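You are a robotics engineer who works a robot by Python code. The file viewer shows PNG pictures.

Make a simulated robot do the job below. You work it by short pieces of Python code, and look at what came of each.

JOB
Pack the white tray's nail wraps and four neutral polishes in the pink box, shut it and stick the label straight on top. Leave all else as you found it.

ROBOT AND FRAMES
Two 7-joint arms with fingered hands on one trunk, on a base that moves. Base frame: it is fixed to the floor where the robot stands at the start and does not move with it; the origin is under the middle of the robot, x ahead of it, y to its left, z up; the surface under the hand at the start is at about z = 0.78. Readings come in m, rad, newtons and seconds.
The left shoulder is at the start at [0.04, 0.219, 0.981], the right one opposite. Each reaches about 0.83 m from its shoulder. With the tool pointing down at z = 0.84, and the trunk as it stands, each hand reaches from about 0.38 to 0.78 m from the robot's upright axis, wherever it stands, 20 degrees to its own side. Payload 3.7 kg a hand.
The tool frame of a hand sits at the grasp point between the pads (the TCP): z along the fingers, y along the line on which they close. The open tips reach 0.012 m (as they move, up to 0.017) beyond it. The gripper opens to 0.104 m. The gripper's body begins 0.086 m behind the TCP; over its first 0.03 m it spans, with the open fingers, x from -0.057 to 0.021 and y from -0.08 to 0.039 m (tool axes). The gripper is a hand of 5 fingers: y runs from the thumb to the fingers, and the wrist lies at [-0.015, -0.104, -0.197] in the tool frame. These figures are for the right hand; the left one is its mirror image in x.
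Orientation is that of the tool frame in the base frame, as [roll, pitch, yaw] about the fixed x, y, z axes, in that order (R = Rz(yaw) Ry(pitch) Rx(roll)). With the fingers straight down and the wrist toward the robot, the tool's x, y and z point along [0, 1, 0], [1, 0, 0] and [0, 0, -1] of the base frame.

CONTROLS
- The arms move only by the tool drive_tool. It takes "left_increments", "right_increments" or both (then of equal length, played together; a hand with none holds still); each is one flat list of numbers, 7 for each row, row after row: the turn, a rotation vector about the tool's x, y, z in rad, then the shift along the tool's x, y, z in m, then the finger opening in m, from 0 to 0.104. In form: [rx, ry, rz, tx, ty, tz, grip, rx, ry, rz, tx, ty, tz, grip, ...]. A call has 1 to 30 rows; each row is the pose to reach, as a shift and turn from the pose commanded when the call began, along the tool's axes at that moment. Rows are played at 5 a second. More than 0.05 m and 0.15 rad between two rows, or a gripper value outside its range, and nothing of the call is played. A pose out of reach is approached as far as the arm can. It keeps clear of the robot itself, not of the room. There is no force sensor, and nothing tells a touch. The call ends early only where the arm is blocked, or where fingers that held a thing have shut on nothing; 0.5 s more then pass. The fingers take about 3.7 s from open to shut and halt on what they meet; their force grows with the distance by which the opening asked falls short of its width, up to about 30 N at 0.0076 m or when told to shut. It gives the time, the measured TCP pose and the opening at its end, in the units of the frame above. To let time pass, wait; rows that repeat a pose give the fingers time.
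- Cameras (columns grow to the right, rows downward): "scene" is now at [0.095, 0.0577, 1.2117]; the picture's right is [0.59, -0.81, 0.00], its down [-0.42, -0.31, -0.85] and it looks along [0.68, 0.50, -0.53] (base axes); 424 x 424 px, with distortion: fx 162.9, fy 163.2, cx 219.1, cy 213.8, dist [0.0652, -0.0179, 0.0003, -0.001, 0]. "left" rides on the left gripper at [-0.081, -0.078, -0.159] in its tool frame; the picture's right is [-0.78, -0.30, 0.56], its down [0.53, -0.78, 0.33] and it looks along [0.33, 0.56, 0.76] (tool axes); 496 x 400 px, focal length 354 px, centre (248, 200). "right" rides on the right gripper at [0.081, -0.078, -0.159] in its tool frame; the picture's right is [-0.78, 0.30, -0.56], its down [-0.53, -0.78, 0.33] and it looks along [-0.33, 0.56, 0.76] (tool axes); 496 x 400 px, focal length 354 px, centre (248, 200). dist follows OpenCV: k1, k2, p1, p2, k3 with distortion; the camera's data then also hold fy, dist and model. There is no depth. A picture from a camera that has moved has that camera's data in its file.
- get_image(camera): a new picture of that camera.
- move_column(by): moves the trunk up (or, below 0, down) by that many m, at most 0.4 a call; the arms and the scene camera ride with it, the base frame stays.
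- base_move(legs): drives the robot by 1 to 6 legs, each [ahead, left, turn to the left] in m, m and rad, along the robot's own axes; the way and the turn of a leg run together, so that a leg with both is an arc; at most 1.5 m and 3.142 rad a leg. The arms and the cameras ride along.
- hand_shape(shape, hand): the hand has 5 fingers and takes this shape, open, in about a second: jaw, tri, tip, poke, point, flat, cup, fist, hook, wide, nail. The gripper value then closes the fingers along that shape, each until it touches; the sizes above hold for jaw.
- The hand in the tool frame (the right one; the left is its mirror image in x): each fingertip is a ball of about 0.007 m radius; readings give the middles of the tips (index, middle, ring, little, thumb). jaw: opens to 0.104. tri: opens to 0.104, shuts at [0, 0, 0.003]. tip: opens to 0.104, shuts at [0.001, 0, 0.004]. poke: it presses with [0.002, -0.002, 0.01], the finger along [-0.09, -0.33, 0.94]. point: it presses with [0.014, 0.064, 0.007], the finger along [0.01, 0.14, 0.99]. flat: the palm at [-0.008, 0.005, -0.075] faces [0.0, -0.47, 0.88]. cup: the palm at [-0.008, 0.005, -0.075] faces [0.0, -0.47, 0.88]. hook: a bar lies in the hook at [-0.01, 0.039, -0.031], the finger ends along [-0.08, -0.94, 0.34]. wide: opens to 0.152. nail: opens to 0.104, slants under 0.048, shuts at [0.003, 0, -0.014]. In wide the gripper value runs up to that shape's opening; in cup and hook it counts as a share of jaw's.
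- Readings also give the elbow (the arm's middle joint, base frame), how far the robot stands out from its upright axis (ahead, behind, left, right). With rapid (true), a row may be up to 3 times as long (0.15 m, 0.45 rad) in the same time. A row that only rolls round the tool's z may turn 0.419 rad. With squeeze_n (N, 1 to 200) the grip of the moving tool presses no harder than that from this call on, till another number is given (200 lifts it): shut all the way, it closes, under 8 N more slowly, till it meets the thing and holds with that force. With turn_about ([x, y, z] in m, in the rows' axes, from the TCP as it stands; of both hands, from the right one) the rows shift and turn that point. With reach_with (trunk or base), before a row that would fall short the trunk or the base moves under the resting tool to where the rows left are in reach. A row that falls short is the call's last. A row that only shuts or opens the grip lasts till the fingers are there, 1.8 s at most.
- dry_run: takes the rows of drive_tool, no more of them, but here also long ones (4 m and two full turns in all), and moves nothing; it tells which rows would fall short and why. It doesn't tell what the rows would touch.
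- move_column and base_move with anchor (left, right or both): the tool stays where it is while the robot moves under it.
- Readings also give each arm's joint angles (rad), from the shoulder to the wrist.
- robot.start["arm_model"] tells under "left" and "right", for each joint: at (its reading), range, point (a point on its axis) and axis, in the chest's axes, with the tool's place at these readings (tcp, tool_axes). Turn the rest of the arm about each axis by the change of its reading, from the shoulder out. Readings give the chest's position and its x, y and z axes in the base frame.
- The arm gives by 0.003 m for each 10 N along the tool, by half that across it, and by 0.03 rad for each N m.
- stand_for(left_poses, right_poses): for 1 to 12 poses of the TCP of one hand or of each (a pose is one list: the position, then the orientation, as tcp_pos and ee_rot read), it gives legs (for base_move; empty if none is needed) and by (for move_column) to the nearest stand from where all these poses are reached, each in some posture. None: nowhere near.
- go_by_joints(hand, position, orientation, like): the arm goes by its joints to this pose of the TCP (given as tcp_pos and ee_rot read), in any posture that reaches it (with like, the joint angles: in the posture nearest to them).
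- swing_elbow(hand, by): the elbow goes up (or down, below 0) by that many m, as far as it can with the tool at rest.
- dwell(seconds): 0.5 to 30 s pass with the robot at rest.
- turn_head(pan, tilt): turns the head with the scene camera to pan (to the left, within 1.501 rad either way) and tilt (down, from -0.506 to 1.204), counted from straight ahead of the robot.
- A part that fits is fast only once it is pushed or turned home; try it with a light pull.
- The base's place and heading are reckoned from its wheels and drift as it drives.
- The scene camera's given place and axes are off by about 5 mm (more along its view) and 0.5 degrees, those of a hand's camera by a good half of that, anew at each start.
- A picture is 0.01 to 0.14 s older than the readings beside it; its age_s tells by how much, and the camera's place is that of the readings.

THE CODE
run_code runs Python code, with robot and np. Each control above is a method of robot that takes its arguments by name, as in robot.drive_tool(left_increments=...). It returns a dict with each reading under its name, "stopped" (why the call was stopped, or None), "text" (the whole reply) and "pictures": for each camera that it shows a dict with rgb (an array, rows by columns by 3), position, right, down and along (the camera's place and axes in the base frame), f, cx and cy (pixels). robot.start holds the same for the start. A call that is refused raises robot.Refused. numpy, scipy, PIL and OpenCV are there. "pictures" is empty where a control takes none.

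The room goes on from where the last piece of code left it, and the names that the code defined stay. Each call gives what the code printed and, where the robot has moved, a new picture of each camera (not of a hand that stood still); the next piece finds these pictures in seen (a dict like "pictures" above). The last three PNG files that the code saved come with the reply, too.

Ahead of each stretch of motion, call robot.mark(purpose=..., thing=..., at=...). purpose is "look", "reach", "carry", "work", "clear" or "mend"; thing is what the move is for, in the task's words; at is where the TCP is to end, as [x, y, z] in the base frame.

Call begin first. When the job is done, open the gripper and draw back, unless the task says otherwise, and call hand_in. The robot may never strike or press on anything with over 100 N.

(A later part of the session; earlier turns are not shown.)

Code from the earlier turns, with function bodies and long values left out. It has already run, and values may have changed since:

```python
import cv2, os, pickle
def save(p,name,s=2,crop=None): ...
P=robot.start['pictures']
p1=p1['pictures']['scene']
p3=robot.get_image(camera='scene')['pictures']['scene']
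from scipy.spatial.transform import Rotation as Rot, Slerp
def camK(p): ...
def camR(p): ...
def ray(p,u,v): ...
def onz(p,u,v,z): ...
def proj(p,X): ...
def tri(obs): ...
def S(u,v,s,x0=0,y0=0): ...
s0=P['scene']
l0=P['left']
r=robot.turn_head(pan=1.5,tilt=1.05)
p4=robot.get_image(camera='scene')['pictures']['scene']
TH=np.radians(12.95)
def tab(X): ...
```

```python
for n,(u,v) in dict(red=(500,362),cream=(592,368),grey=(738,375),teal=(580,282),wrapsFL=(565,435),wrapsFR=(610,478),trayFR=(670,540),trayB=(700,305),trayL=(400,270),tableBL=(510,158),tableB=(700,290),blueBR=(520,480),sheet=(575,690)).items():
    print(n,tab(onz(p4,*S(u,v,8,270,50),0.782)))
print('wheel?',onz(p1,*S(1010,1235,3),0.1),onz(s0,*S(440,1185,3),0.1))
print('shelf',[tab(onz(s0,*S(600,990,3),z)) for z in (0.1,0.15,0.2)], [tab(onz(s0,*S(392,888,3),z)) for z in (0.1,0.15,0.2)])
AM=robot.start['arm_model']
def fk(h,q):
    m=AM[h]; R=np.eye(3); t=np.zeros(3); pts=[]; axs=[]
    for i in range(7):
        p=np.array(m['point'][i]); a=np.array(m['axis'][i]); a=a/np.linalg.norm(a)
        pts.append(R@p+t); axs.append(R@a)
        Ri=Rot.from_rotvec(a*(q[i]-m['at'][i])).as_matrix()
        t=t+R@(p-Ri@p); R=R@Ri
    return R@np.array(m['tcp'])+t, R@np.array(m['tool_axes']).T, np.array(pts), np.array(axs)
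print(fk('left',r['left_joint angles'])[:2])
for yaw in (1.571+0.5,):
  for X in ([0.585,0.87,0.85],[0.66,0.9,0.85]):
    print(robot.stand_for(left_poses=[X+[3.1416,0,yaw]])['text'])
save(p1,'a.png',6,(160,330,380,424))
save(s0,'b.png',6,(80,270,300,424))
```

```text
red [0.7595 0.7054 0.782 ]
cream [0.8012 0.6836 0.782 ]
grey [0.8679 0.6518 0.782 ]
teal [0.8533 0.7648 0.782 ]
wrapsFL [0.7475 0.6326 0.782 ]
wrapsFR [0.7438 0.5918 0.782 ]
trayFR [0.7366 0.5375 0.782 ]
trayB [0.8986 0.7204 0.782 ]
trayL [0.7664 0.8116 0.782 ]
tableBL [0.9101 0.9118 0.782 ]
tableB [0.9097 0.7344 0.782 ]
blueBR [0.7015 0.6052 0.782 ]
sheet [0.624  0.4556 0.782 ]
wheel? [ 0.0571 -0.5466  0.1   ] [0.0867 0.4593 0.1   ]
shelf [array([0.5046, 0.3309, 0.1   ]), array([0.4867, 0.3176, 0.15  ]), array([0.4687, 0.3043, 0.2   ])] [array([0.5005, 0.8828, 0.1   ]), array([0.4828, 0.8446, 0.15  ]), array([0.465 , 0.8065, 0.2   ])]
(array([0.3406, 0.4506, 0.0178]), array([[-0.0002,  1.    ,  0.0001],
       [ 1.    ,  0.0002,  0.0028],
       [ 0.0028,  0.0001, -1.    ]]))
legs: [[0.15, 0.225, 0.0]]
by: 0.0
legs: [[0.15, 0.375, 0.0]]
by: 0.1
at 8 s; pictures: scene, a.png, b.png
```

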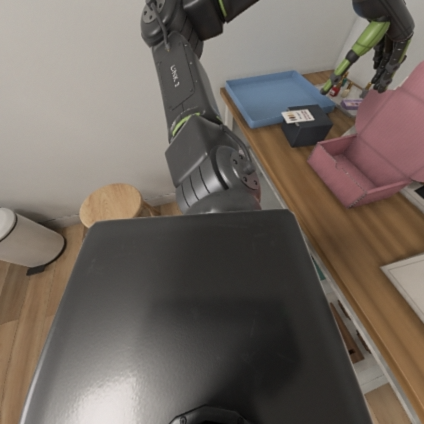

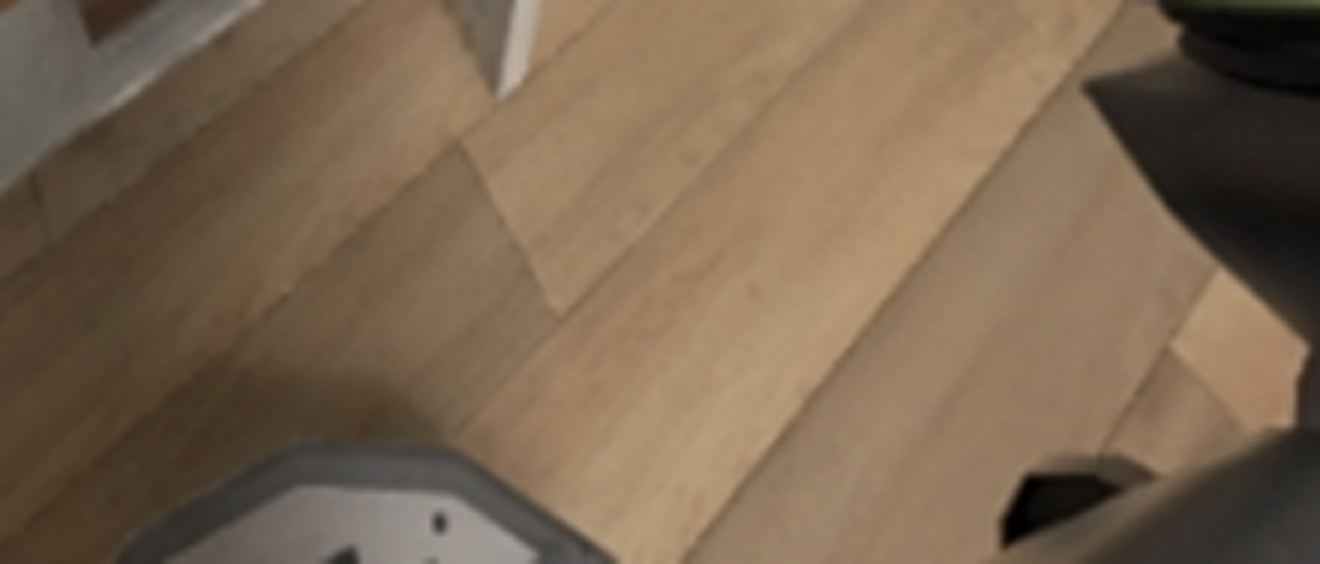

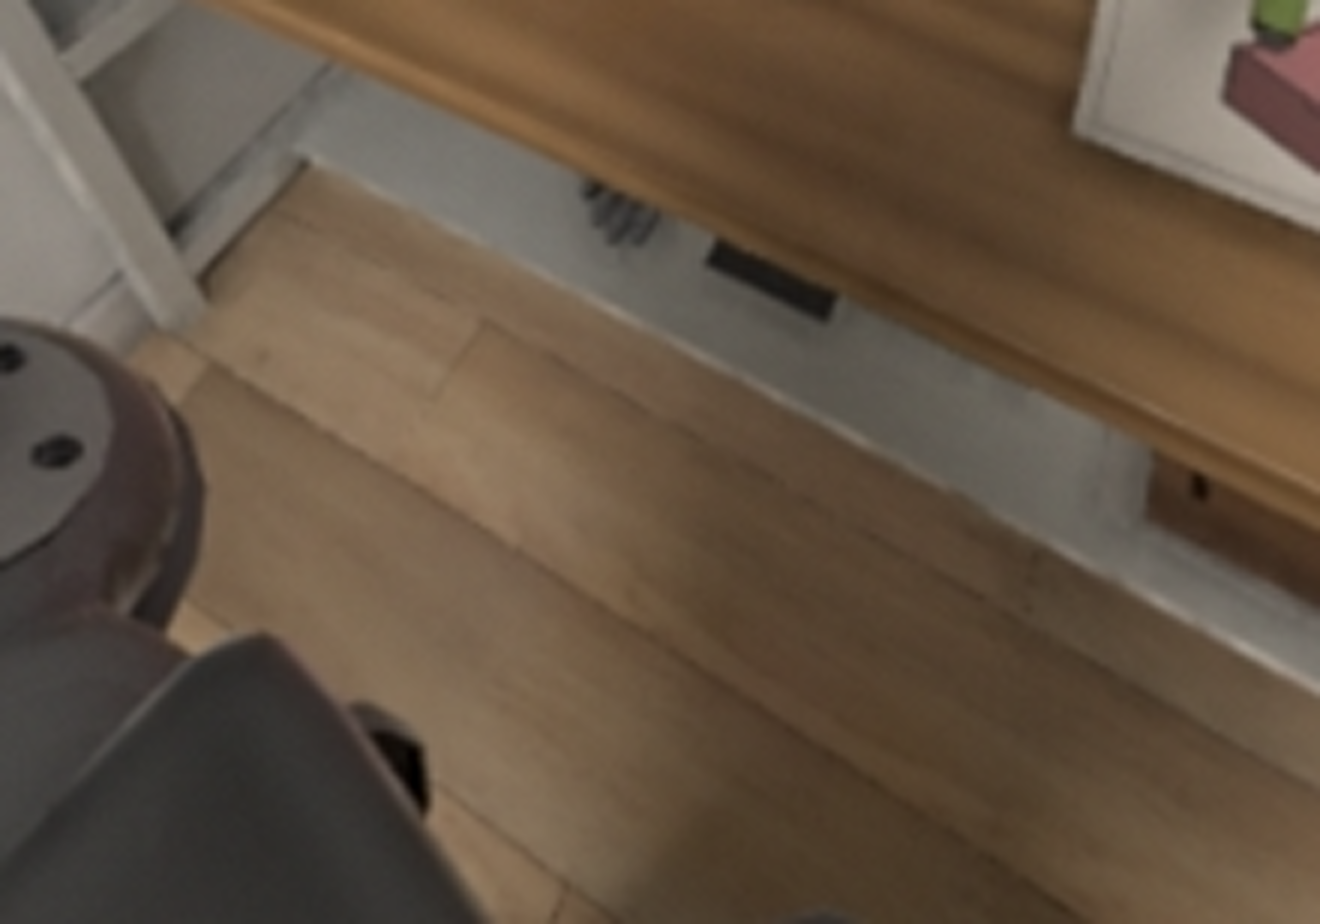

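```python
robot.mark(purpose="look", thing="the floor on the way to the white tray", at=[0.3419,0.4558,0.9964])
r=robot.turn_head(pan=0.25,tilt=1.15)
p5=robot.get_image(camera='scene')['pictures']['scene']
save(p5,'s5.png',3)
print({k:v for k,v in p5.items() if k!='rgb'})
```

```text
{'position': array([0.0794, 0.0178, 1.1647]), 'right': array([ 0.2485, -0.9686,  0.0021]), 'down': array([-0.8839, -0.2277, -0.4085]), 'along': array([ 0.3962,  0.0996, -0.9127]), 'f': 162.9, 'cx': 219.1, 'cy': 213.8, 'fy': 163.2, 'dist': array([ 0.0652, -0.0179,  0.0003, -0.001 ,  0.    ]), 'model': 'radial', 'age_s': 0.064}
at 9 s; pictures: scene, s5.png
```

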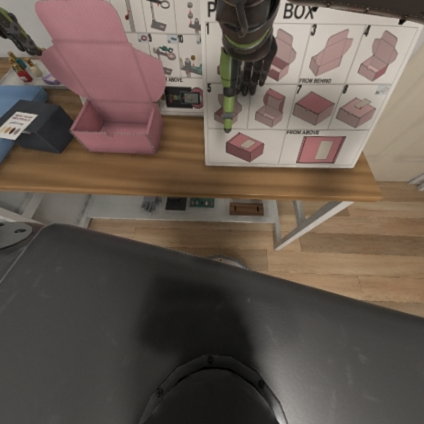

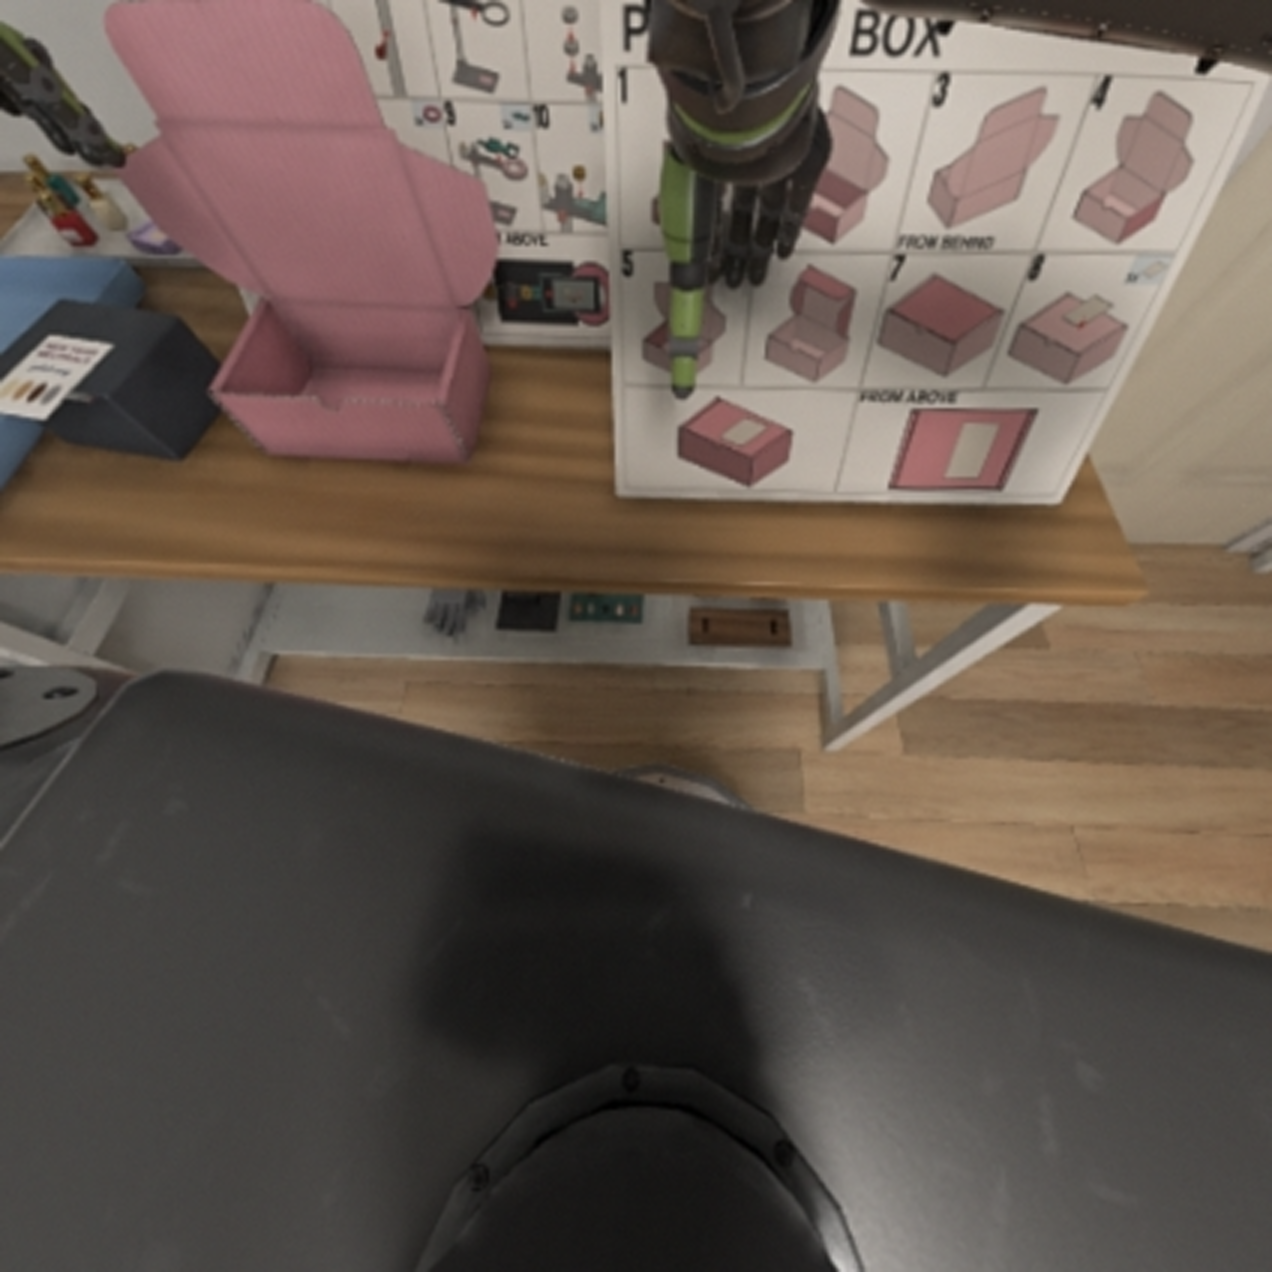

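```python
print(tri([(p5,*S(662,779,3)),(p1,*S(700,1252,3))]))
for z in (0.2,0.3,0.5,0.7,0.9):
    print(z,onz(p5,*S(660,766,3),z),onz(p5,*S(710,782,3),z),onz(p1,*S(620,1213,3),z),onz(p1,*S(700,1215,3),z),onz(s0,215.8,422,z))
# average several frames for less grain
def grab(cam,n=4):
    ps=[robot.get_image(camera=cam)['pictures'][cam] for _ in range(n)]
    p=dict(ps[-1]); p['rgb']=np.mean([q['rgb'].astype(float) for q in ps],0).round().astype(np.uint8); return p
p5=grab('scene')
save(p5,'a.png',7,(200,70,400,175))
save(p5,'b.png',7,(0,0,180,170))
```

```text
(array([ 0.0715, -0.0011,  1.3667]), [array([-15.9,  16.5]), array([  4.6, -56.4])])
0.2 [0.2455 0.0548 0.2   ] [ 0.2406 -0.0449  0.2   ] [ 0.2505 -0.0305  0.2   ] [ 0.2125 -0.1293  0.2   ] [0.2009 0.1478 0.2   ]
0.3 [0.2283 0.051  0.3   ] [ 0.2239 -0.0384  0.3   ] [ 0.2361 -0.0303  0.3   ] [ 0.202  -0.1193  0.3   ] [0.1905 0.1389 0.3   ]
0.5 [0.1939 0.0433 0.5   ] [ 0.1904 -0.0254  0.5   ] [ 0.2075 -0.0299  0.5   ] [ 0.1808 -0.0993  0.5   ] [0.1695 0.1211 0.5   ]
0.7 [0.1594 0.0356 0.7   ] [ 0.157  -0.0124  0.7   ] [ 0.1788 -0.0296  0.7   ] [ 0.1597 -0.0793  0.7   ] [0.1486 0.1033 0.7   ]
0.9 [0.125 0.028 0.9  ] [0.1236 0.0006 0.9   ] [ 0.1501 -0.0292  0.9   ] [ 0.1385 -0.0593  0.9   ] [0.1276 0.0855 0.9   ]
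at 9 s; pictures: a.png, b.png
```

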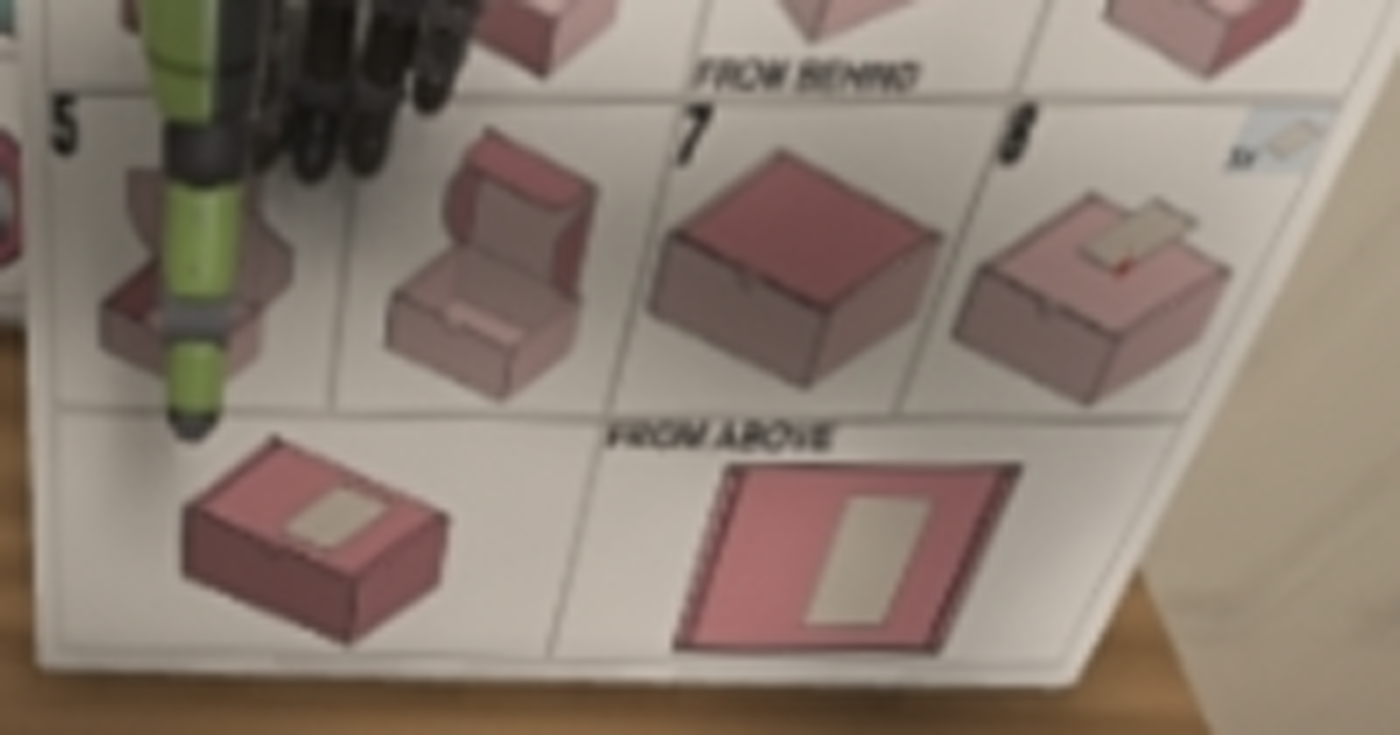

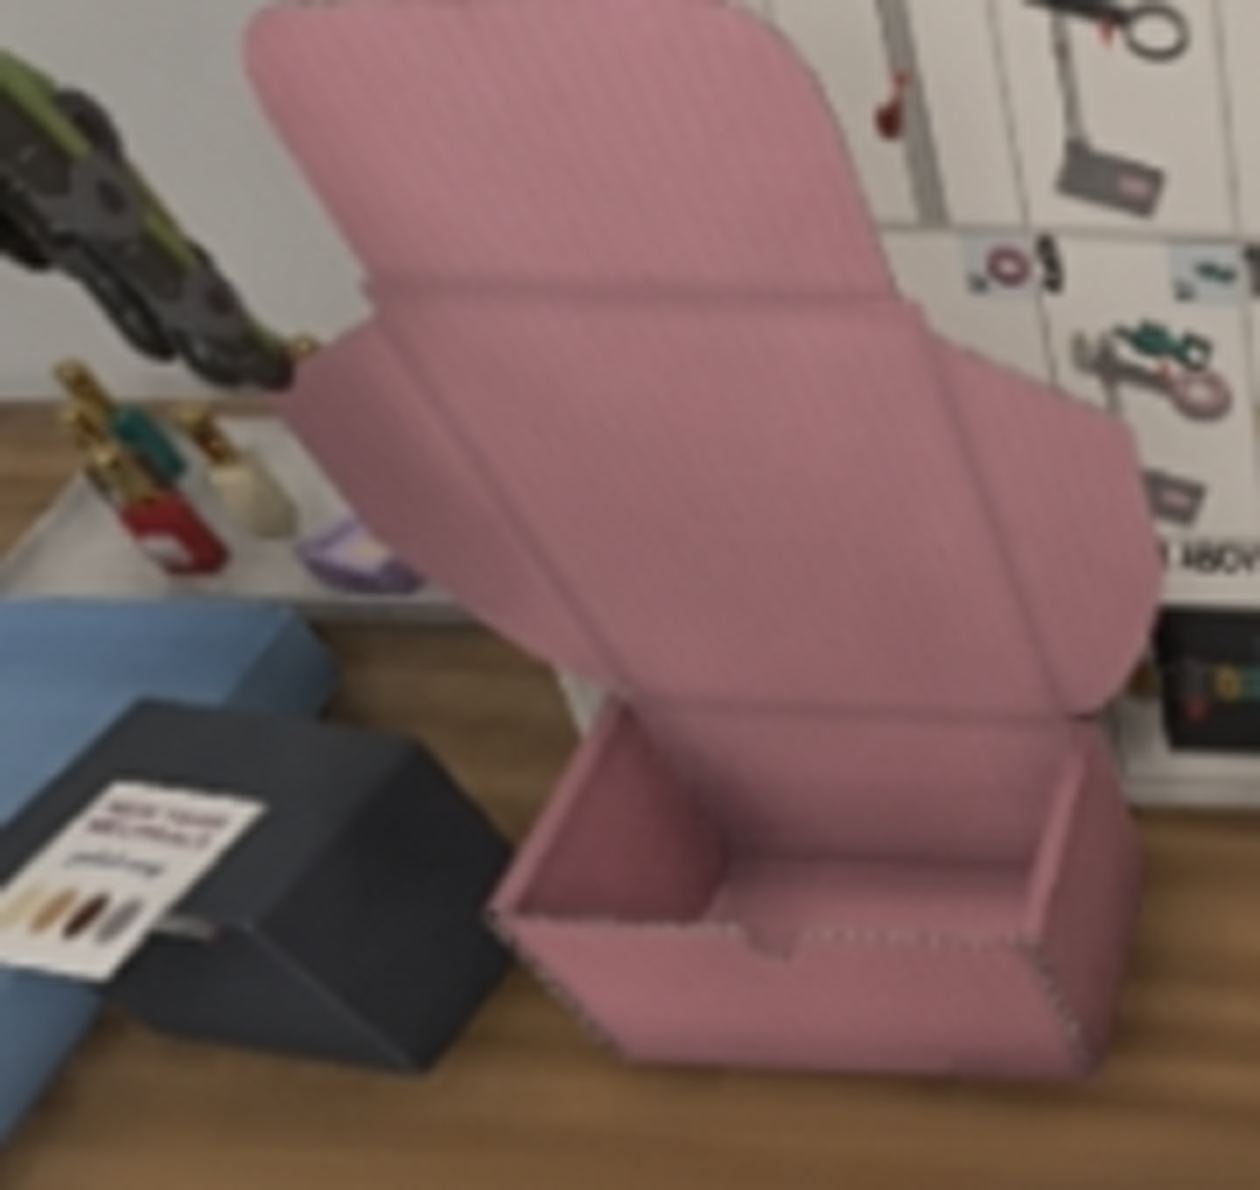

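```python
def heightof(p,base,u,v):
    o,rr=ray(p,u,v); t=np.dot(base[:2]-o[:2],rr[:2])/np.dot(rr[:2],rr[:2]); return o+t*rr
for n,b,t in [('red',(192,555),(103,458)),('cream',(272,520),(195,412)),('teal',(165,465),(68,368))]:
    B=onz(p5,*S(*b,7),0.783); print(n,tab(B),tab(heightof(p5,B,*S(*t,7))))
B=onz(p5,*S(1088,1078,7),0.78);print(tab(B),tab(heightof(p5,B,*S(1035,945,7))))
B=onz(p5,*S(630,1060,7),0.78);print(tab(B),tab(heightof(p5,B,*S(490,915,7))))
print([tab(onz(p5,*S(u,v,3),0.78)) for u,v in [(10,563),(640,585),(1140,594)]])
def Rz(a): return Rot.from_euler('z',a).as_matrix()
def Rx(a): return Rot.from_euler('x',a).as_matrix()
def Ry(a): return Rot.from_euler('y',a).as_matrix()
D=np.radians
RD=np.array([[0,1,0],[1,0,0],[0,0,-1.]])
ST={}; CMD={}; GR={'left':0.104,'right':0.104}
def meas(h,r=None):
    r=r or ST
    return np.array(r[h+'_tcp_pos'],float),Rot.from_euler('xyz',r[h+'_ee_rot']).as_matrix()
def upd(r,reset=()):
    ST.update({k:v for k,v in r.items() if k not in('pictures',)})
    for h in reset: CMD[h]=meas(h)
    return r
upd(r,('left','right'))
def rows_of(h,poses):
    p0,R0=CMD[h]; out=[]
    for p,R,g in poses:
        out+=list(Rot.from_matrix(R0.T@R).as_rotvec())+list(R0.T@(np.array(p)-p0))+[float(g)]
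    return [float(x) for x in out]
def path(h,wps,v=0.04,w=0.13,n=None,blend=0.25,start=None,ease=True):
    """smooth rows through waypoints (pos,R,grip), base frame"""
    st=start or (CMD[h][0],CMD[h][1],GR[h])
    pts=[st]+list(wps)
    Ps=np.array([q[0] for q in pts],float); Rs=Rot.from_matrix([q[1] for q in pts]); Gs=np.array([q[2] for q in pts],float)
    d=[max(np.linalg.norm(Ps[i+1]-Ps[i])/v,(Rs[i].inv()*Rs[i+1]).magnitude()/w,0.3) for i in range(len(pts)-1)]
    s=np.r_[0,np.cumsum(d)]; sl=Slerp(s,Rs)
    def at(x):
        x=min(max(x,0),s[-1]); return np.array([np.interp(x,s,Ps[:,k]) for k in range(3)]),sl(x),np.interp(x,s,Gs)
    def atb(x):
        for i in range(1,len(s)-1):
            b=blend*2*min(d[i-1],d[i])
            if b>0 and abs(x-s[i])<b:
                u=(x-s[i]+b)/(2*b); A=at(s[i]-b+u*b); B=at(s[i]+u*b)
                return (1-u)*A[0]+u*B[0], A[1]*Rot.from_rotvec(u*(A[1].inv()*B[1]).as_rotvec()), at(x)[2]
        return at(x)
    N=n or max(2,int(np.ceil(s[-1]+(1.8 if ease else 0))))
    wt=np.ones(N)
    if ease and N>=5: wt[[0,-1]]=0.35; wt[[1,-2]]=0.75
    elif ease and N>=3: wt[[0,-1]]=0.5
    xs=np.cumsum(wt)/wt.sum()*s[-1]
    return [(a[0],a[1].as_matrix(),a[2]) for a in map(atb,xs)]
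def report(hs=('left','right')):
    for h in hs:
        p,R=meas(h)
        print(h,'T',tab(p),'err',tab(p-CMD[h][0]),'rot',Rot.from_matrix(R@CMD[h][1].T).as_rotvec().round(3),'gap',ST[h+'_finger_gap'],'elb',tab(ST[h+'_elbow']),'q',np.round(ST[h+'_joint angles'],2))
def play(left=None,right=None,quiet=False,**kw):
    n=len(left or right)
    for i in range(0,n,30):
        a={}
        for h,ps in (('left',left),('right',right)):
            if ps: a[h+'_increments']=rows_of(h,ps[i:i+30])
        r=upd(robot.drive_tool(**a,**kw))
        for h,ps in (('left',left),('right',right)):
            if ps:
                q=ps[i:i+30][-1]; CMD[h]=(np.array(q[0],float),q[1]); GR[h]=q[2]
        if r['stopped']:
            print('STOPPED',r['stopped']); break
    hs=[h for h,ps in (('left',left),('right',right)) if ps]
    if not quiet or r['stopped']: report(hs)
    if r['stopped']:
        upd(r,hs); raise RuntimeError('stopped: '+r['text'][:600])
    return r
def dry(left=None,right=None):
    a={}
    for h,ps in (('left',left),('right',right)):
        if ps:
            if len(ps)>30: ps=[ps[i] for i in np.linspace(0,len(ps)-1,30).round().astype(int)]
            a[h+'_increments']=rows_of(h,ps)
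    t=robot.dry_run(**a)['text']; print(t); return t
pr=path('right',[(np.array([0.33,-0.30,0.99]),Rz(D(0))@RD,0.104)])
print(len(pr)); dry(right=pr)
```

```text
red [0.7801 0.7265 0.783 ] [0.7796 0.727  0.8269]
cream [0.8128 0.6989 0.783 ] [0.816  0.6955 0.8293]
teal [0.8634 0.7822 0.783 ] [0.8595 0.7861 0.8294]
[0.4482 0.2023 0.78  ] [0.4501 0.1988 0.845 ]
[0.4481 0.3936 0.78  ] [0.4481 0.3936 0.8495]
[array([0.3146, 0.5683, 0.78  ]), array([0.3101, 0.0211, 0.78  ]), array([ 0.3104, -0.4133,  0.78  ])]
12
every row is in reach
right fingertips at the last pose, as now bent (base frame): [[0.388, -0.294, 0.986], [0.389, -0.311, 0.985], [0.389, -0.328, 0.989], [0.387, -0.343, 1.008], [0.271, -0.3, 0.987]]
at 9 s; pictures: scene
```

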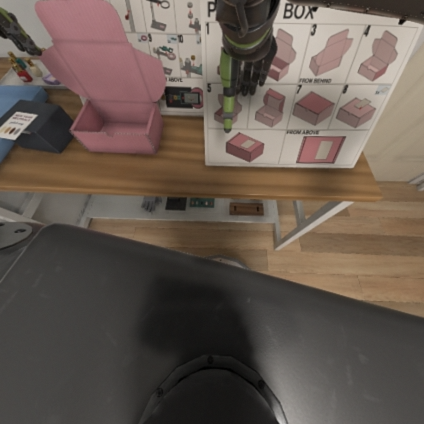

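```python
robot.mark(purpose="reach", thing="the white tray", at=[0.31,0.765,1.076])
r=upd(robot.move_column(by=0.08),('left','right'))
print(r['stopped'],r['stands out'],r['chest position'])
pr=path('right',[(np.array([0.33,-0.27,1.06]),RD,0.104)])
r=play(right=pr)
print(r['stands out'])
r=upd(robot.turn_head(pan=0.45,tilt=0.65))
r=upd(robot.base_move(legs=[[0.102,0.228,0.226]]),('left','right'))
print(r['text'])
print(tab(list(r['robot x, y, heading'][:2])+[0]))
p6=grab('scene'); save(p6,'s.png',3)
l6=grab('left'); save(l6,'l.png',2)
```

```text
None [0.497, 0.4, 0.591, 0.292] [0.0006, 0.0022, 1.0588]
right T [ 0.2635 -0.3377  1.0612] err [ 0.0024 -0.0007  0.0012] rot [ 0.004 -0.004 -0.001] gap 0.1036 elb [ 0.0027 -0.5361  1.116 ] q [ 2.08  1.31 -1.23  2.32 -1.46  1.74 -2.13]
[0.416, 0.401, 0.589, 0.589]
clock: 17.6
left_tcp_pos: [0.3132, 0.7589, 1.0753]
left_ee_rot: [3.14, 0.001, 1.785]
left_finger_gap: 0.1036
left_shape: jaw
left_fingertips: [[-0.0051, 0.0576, 0.0037], [0.0112, 0.0586, 0.0046], [0.0281, 0.0603, 0.0004], [0.0435, 0.0575, -0.0188], [-0.0003, -0.0598, 0.0017]]
left_joint angles: [0.831, 1.911, -0.284, 1.92, 1.859, -1.377, 0.243]
left_elbow: [-0.0547, 0.7422, 1.1427]
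right_tcp_pos: [0.4574, 0.0477, 1.0614]
right_ee_rot: [3.139, -0.002, 1.784]
right_finger_gap: 0.1036
right_shape: jaw
right_fingertips: [[0.0062, 0.0578, 0.0032], [-0.0106, 0.0591, 0.0043], [-0.0281, 0.0593, 0.0], [-0.0427, 0.057, -0.0185], [0.0, -0.0591, 0.0016]]
right_joint angles: [2.075, 1.311, -1.23, 2.321, -1.459, 1.74, -2.128]
right_elbow: [0.3115, -0.2417, 1.1122]
trunk travel left (down, up): [-0.298, 0.174]
robot x, y, heading: [0.0807, 0.2458, 0.215]
stands out: [0.417, 0.4, 0.59, 0.588]
chest position: [0.0751, 0.242, 1.0597]
chest axes: [[0.977, 0.2133, 0.0001], [-0.2133, 0.977, -0.0013], [-0.0004, 0.0013, 1.0]]
head pan, tilt: [0.45, 0.649]
[0.1337 0.2215 0.    ]
at 18 s; pictures: scene, right, left, s.png, l.png
```

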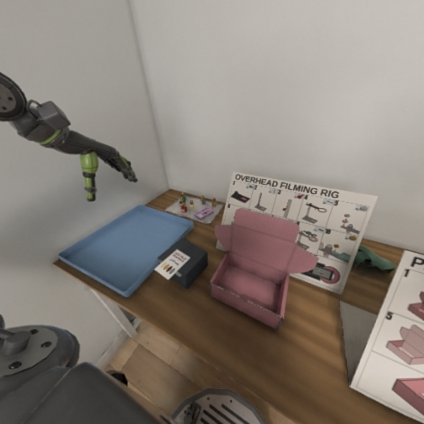

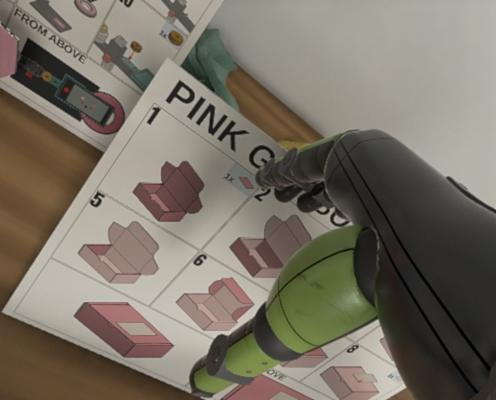

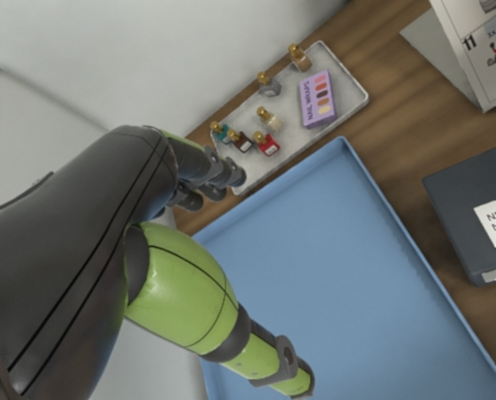

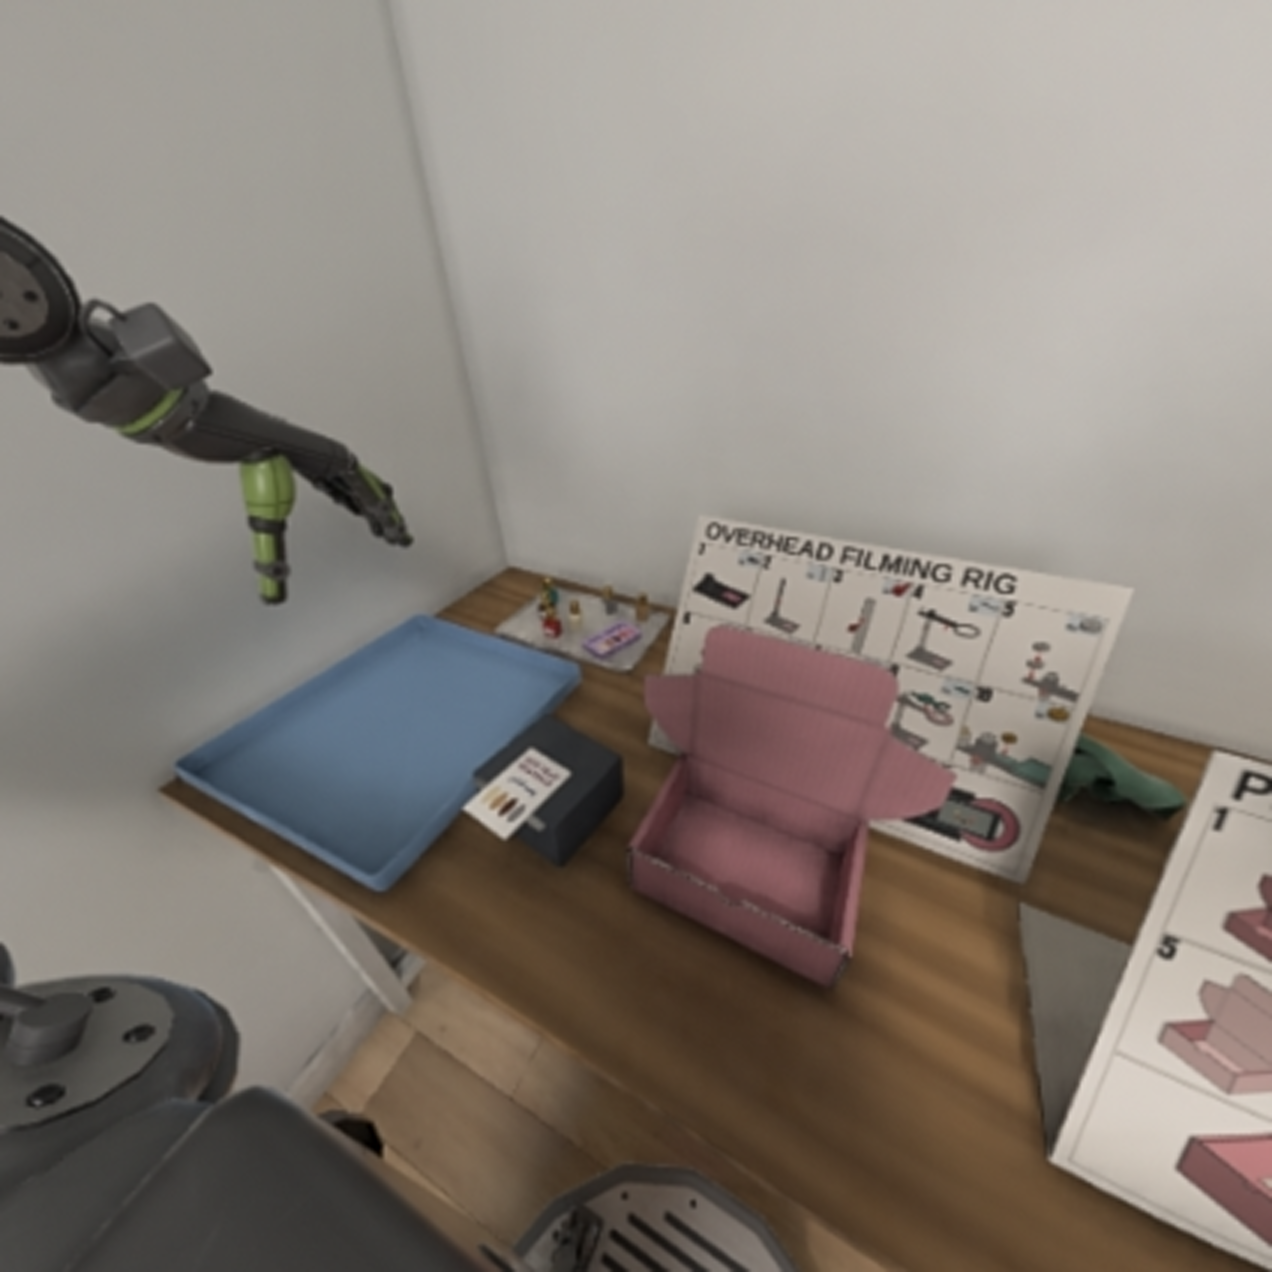

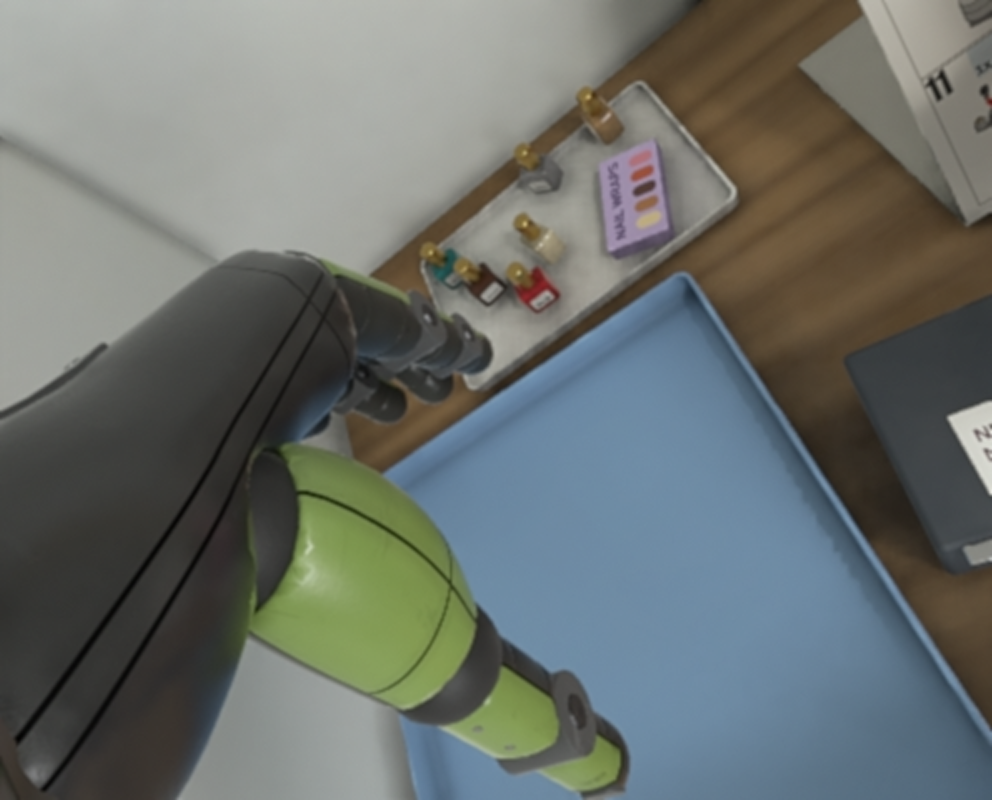

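```python
save(l6,'a.png',7,(195,30,380,205))
save(p6,'b.png',14,(155,180,235,235))
save(p6,'c.png',7,(145,195,330,340))
r6=grab('right')
```

```text
at 18 s; pictures: a.png, b.png, c.png
```

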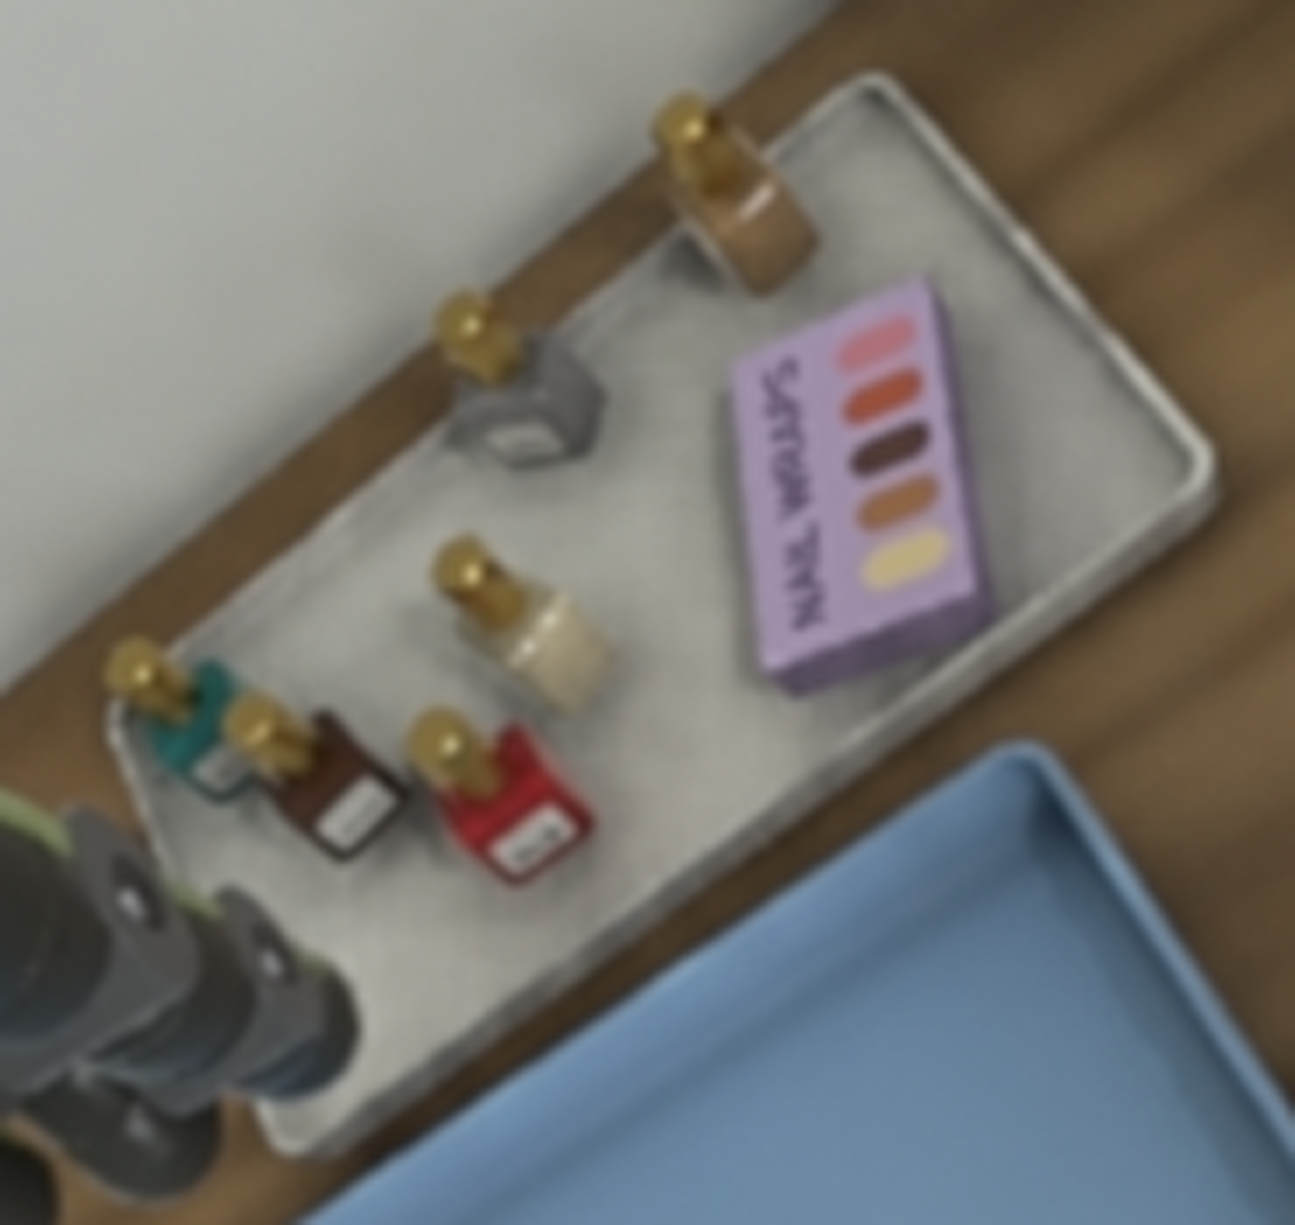

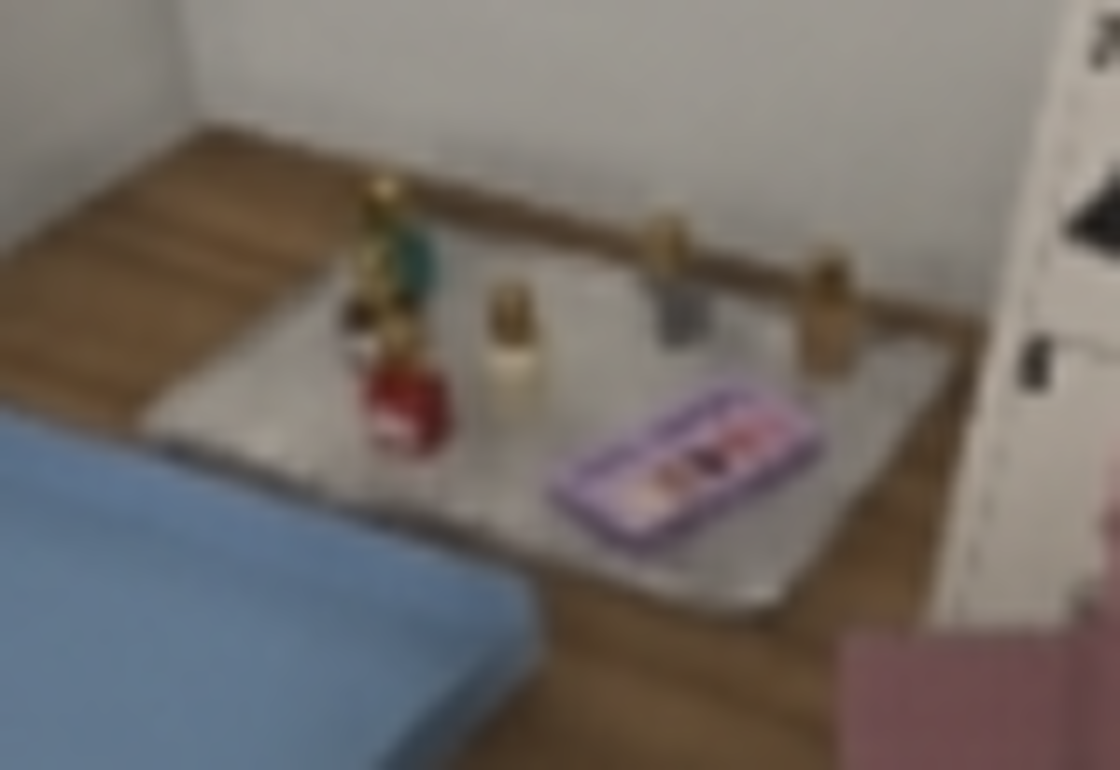

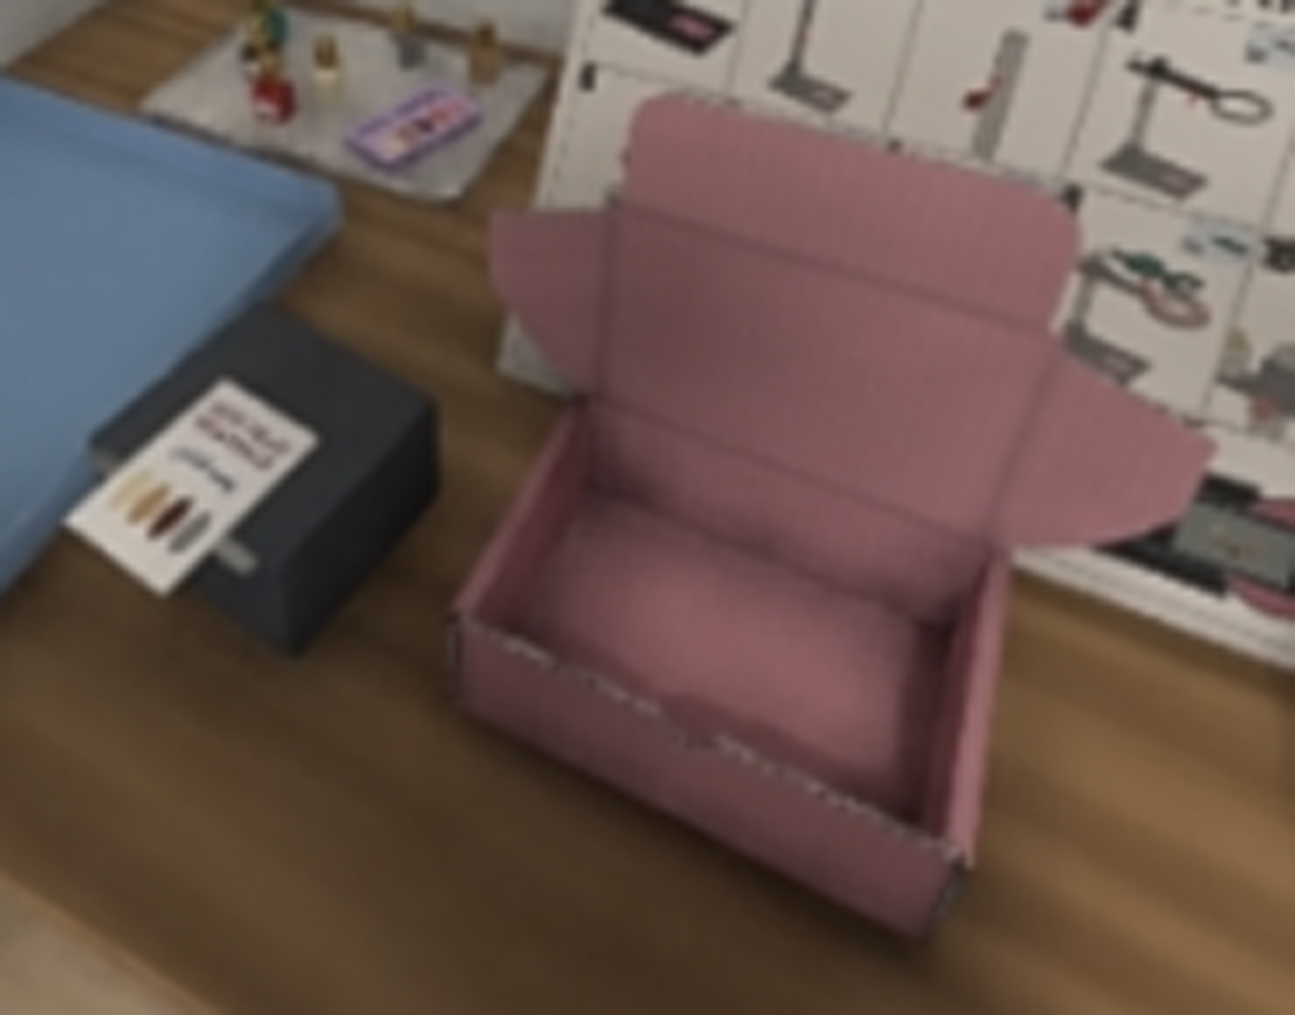

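```python
A=lambda u,v:S(u,v,7,195,30); B=lambda u,v:S(u,v,14,155,180); C=lambda u,v:S(u,v,7,145,195)
for n,a,b in [('tan',(684,122),(830,255)),('grey',(466,320),(664,222)),('cream',(464,565),(510,290)),('teal',(136,667),(382,182)),('red',(438,738),(392,325)),('brown',(256,724),(372,255)),
  ('trayFR',(1208,470),(768,597)),('trayBR',(875,78),(955,345)),('trayFL',(288,1145),(142,425)),('wrBR',(925,280),(825,425)),('wrFL',(765,668),(553,487)),('blue',(1028,742),(532,578))]:
    X,e=tri([(l6,*A(*a)),(p6,*B(*b))]); print(n,tab(X),e, tab(onz(l6,*A(*a),0.828)))
for n,a in [('wrBR',(925,280)),('wrBL',(733,360)),('wrFL',(765,668)),('wrFR',(975,590))]: print(n,tab(onz(l6,*A(*a),0.795)))
for a in [(0,695),(840,0)]: print('tableback',tab(onz(l6,*A(*a),0.78)))
for n,c,z in [('FLb',(462,708),.78),('FRb',(922,942),.78),('FLt',(456,612),.847),('FRt',(972,858),.847),('BLt',(580,397),.847),('BRt',(1008,548),.847),('BLi',(585,490),.783),('BRi',(948,622),.783),('blockFR',(292,657),.78),('blockBR',(440,490),.78),('sheetL',(500,372),.78)]:
    print(n,tab(onz(p6,*C(*c),z)))
Q=lambda u,v:S(u,v,7)
for n,c,q in [('FLb',(462,708),(630,1060)),('FRb',(922,942),(1088,1078)),('FLt',(456,612),(490,915)),('FRt',(972,858),(1040,945)),('lidTL',(607,197),(365,283)),('lidTR',(1060,332),(918,305)),('flapR',(1215,440),(1128,425)),('flapL',(492,215),(283,385)),('sheetTL',None,None)][:-1]:
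    X,e=tri([(p6,*C(*c)),(p5,*Q(*q))]); print(n,tab(X),e)
X,e=tri([(p6,*S(699,516,3)),(s0,*S(576,470,3))]);print('sheetTL',tab(X),e)
```

```text
tan [0.8744 0.5876 0.8426] [array([1.6, 3.4]), array([ 0.5, -1. ])] [0.9016 0.5865 0.828 ]
grey [0.8649 0.6519 0.846 ] [array([1.9, 3.7]), array([ 0.5, -1.1])] [0.8972 0.6545 0.828 ]
cream [0.8035 0.6797 0.8436] [array([1.8, 3.9]), array([ 0.6, -1.2])] [0.8296 0.683  0.828 ]
teal [0.8417 0.7614 0.8481] [array([1.9, 3.6]), array([ 0.6, -1.1])] [0.8755 0.7712 0.828 ]
red [0.7643 0.7021 0.8454] [array([1.7, 4.1]), array([ 0.7, -1.2])] [0.7903 0.7068 0.828 ]
brown [0.8066 0.7413 0.8411] [array([2. , 4.3]), array([ 0.7, -1.3])] [0.8313 0.7467 0.828 ]
trayFR [0.7409 0.5436 0.7952] [array([1.4, 3.9]), array([ 0.7, -1.1])] [0.7219 0.5454 0.828 ]
trayBR [0.8956 0.5462 0.8005] [array([1.1, 2.6]), array([ 0.4, -0.8])] [0.8705 0.5478 0.828 ]
trayFL [0.7321 0.793  0.7973] [array([1.8, 5.4]), array([ 1.2, -1.4])] [0.7192 0.7784 0.828 ]
wrBR [0.8254 0.5652 0.8044] [array([1.5, 3.7]), array([ 0.6, -1.1])] [0.8099 0.5651 0.828 ]
wrFL [0.7654 0.6411 0.7955] [array([2.1, 5.2]), array([ 1. , -1.5])] [0.7484 0.636  0.828 ]
blue [0.6933 0.6025 0.8183] [array([1.4, 4.2]), array([ 0.8, -1.1])] [0.6934 0.6006 0.828 ]
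wrBR [0.8434 0.5632 0.795 ]
wrBL [0.8624 0.6086 0.795 ]
wrFL [0.777  0.6398 0.795 ]
wrFR [0.7592 0.593  0.795 ]
tableback [0.9615 0.8376 0.78  ]
tableback [0.9586 0.5377 0.78  ]
FLb [0.4448 0.3864 0.78  ]
FRb [0.4439 0.1926 0.78  ]
FLt [0.4486 0.389  0.847 ]
FRt [0.4472 0.1899 0.847 ]
BLt [0.5708 0.386  0.847 ]
BRt [0.5752 0.1916 0.847 ]
BLi [0.5668 0.3794 0.783 ]
BRi [0.5743 0.2023 0.783 ]
blockFR [0.4325 0.4663 0.78  ]
blockBR [0.5371 0.4476 0.78  ]
sheetL [0.6204 0.4541 0.78  ]
FLb [0.4405 0.3845 0.7886] [array([-0.2,  0.1]), array([ 0.2, -0.2])]
FRb [0.4373 0.195  0.7928] [array([-0.4,  0.3]), array([ 0.2, -0.3])]
FLt [0.4439 0.3874 0.8541] [array([-0.4,  0.3]), array([ 0.3, -0.4])]
FRt [0.4431 0.1917 0.8527] [array([-0.5,  0.4]), array([ 0.3, -0.5])]
lidTL [0.5753 0.3794 0.9728] [array([ 0.1, -0.1]), array([-0.1,  0.2])]
lidTR [0.5728 0.2046 0.9737] [array([-0.4,  0.3]), array([ 0.2, -0.6])]
flapR [0.5711 0.1476 0.9471] [array([-0.5,  0.3]), array([ 0.2, -0.7])]
flapL [0.5737 0.4312 0.9459] [array([ 0.6, -0.4]), array([-0.5,  0.9])]
sheetTL [0.7721 0.4581 1.0384] [array([-0.4,  0.5]), array([ 0.3, -0.4])]
at 18 s; pictures: none, as the robot has not moved
```

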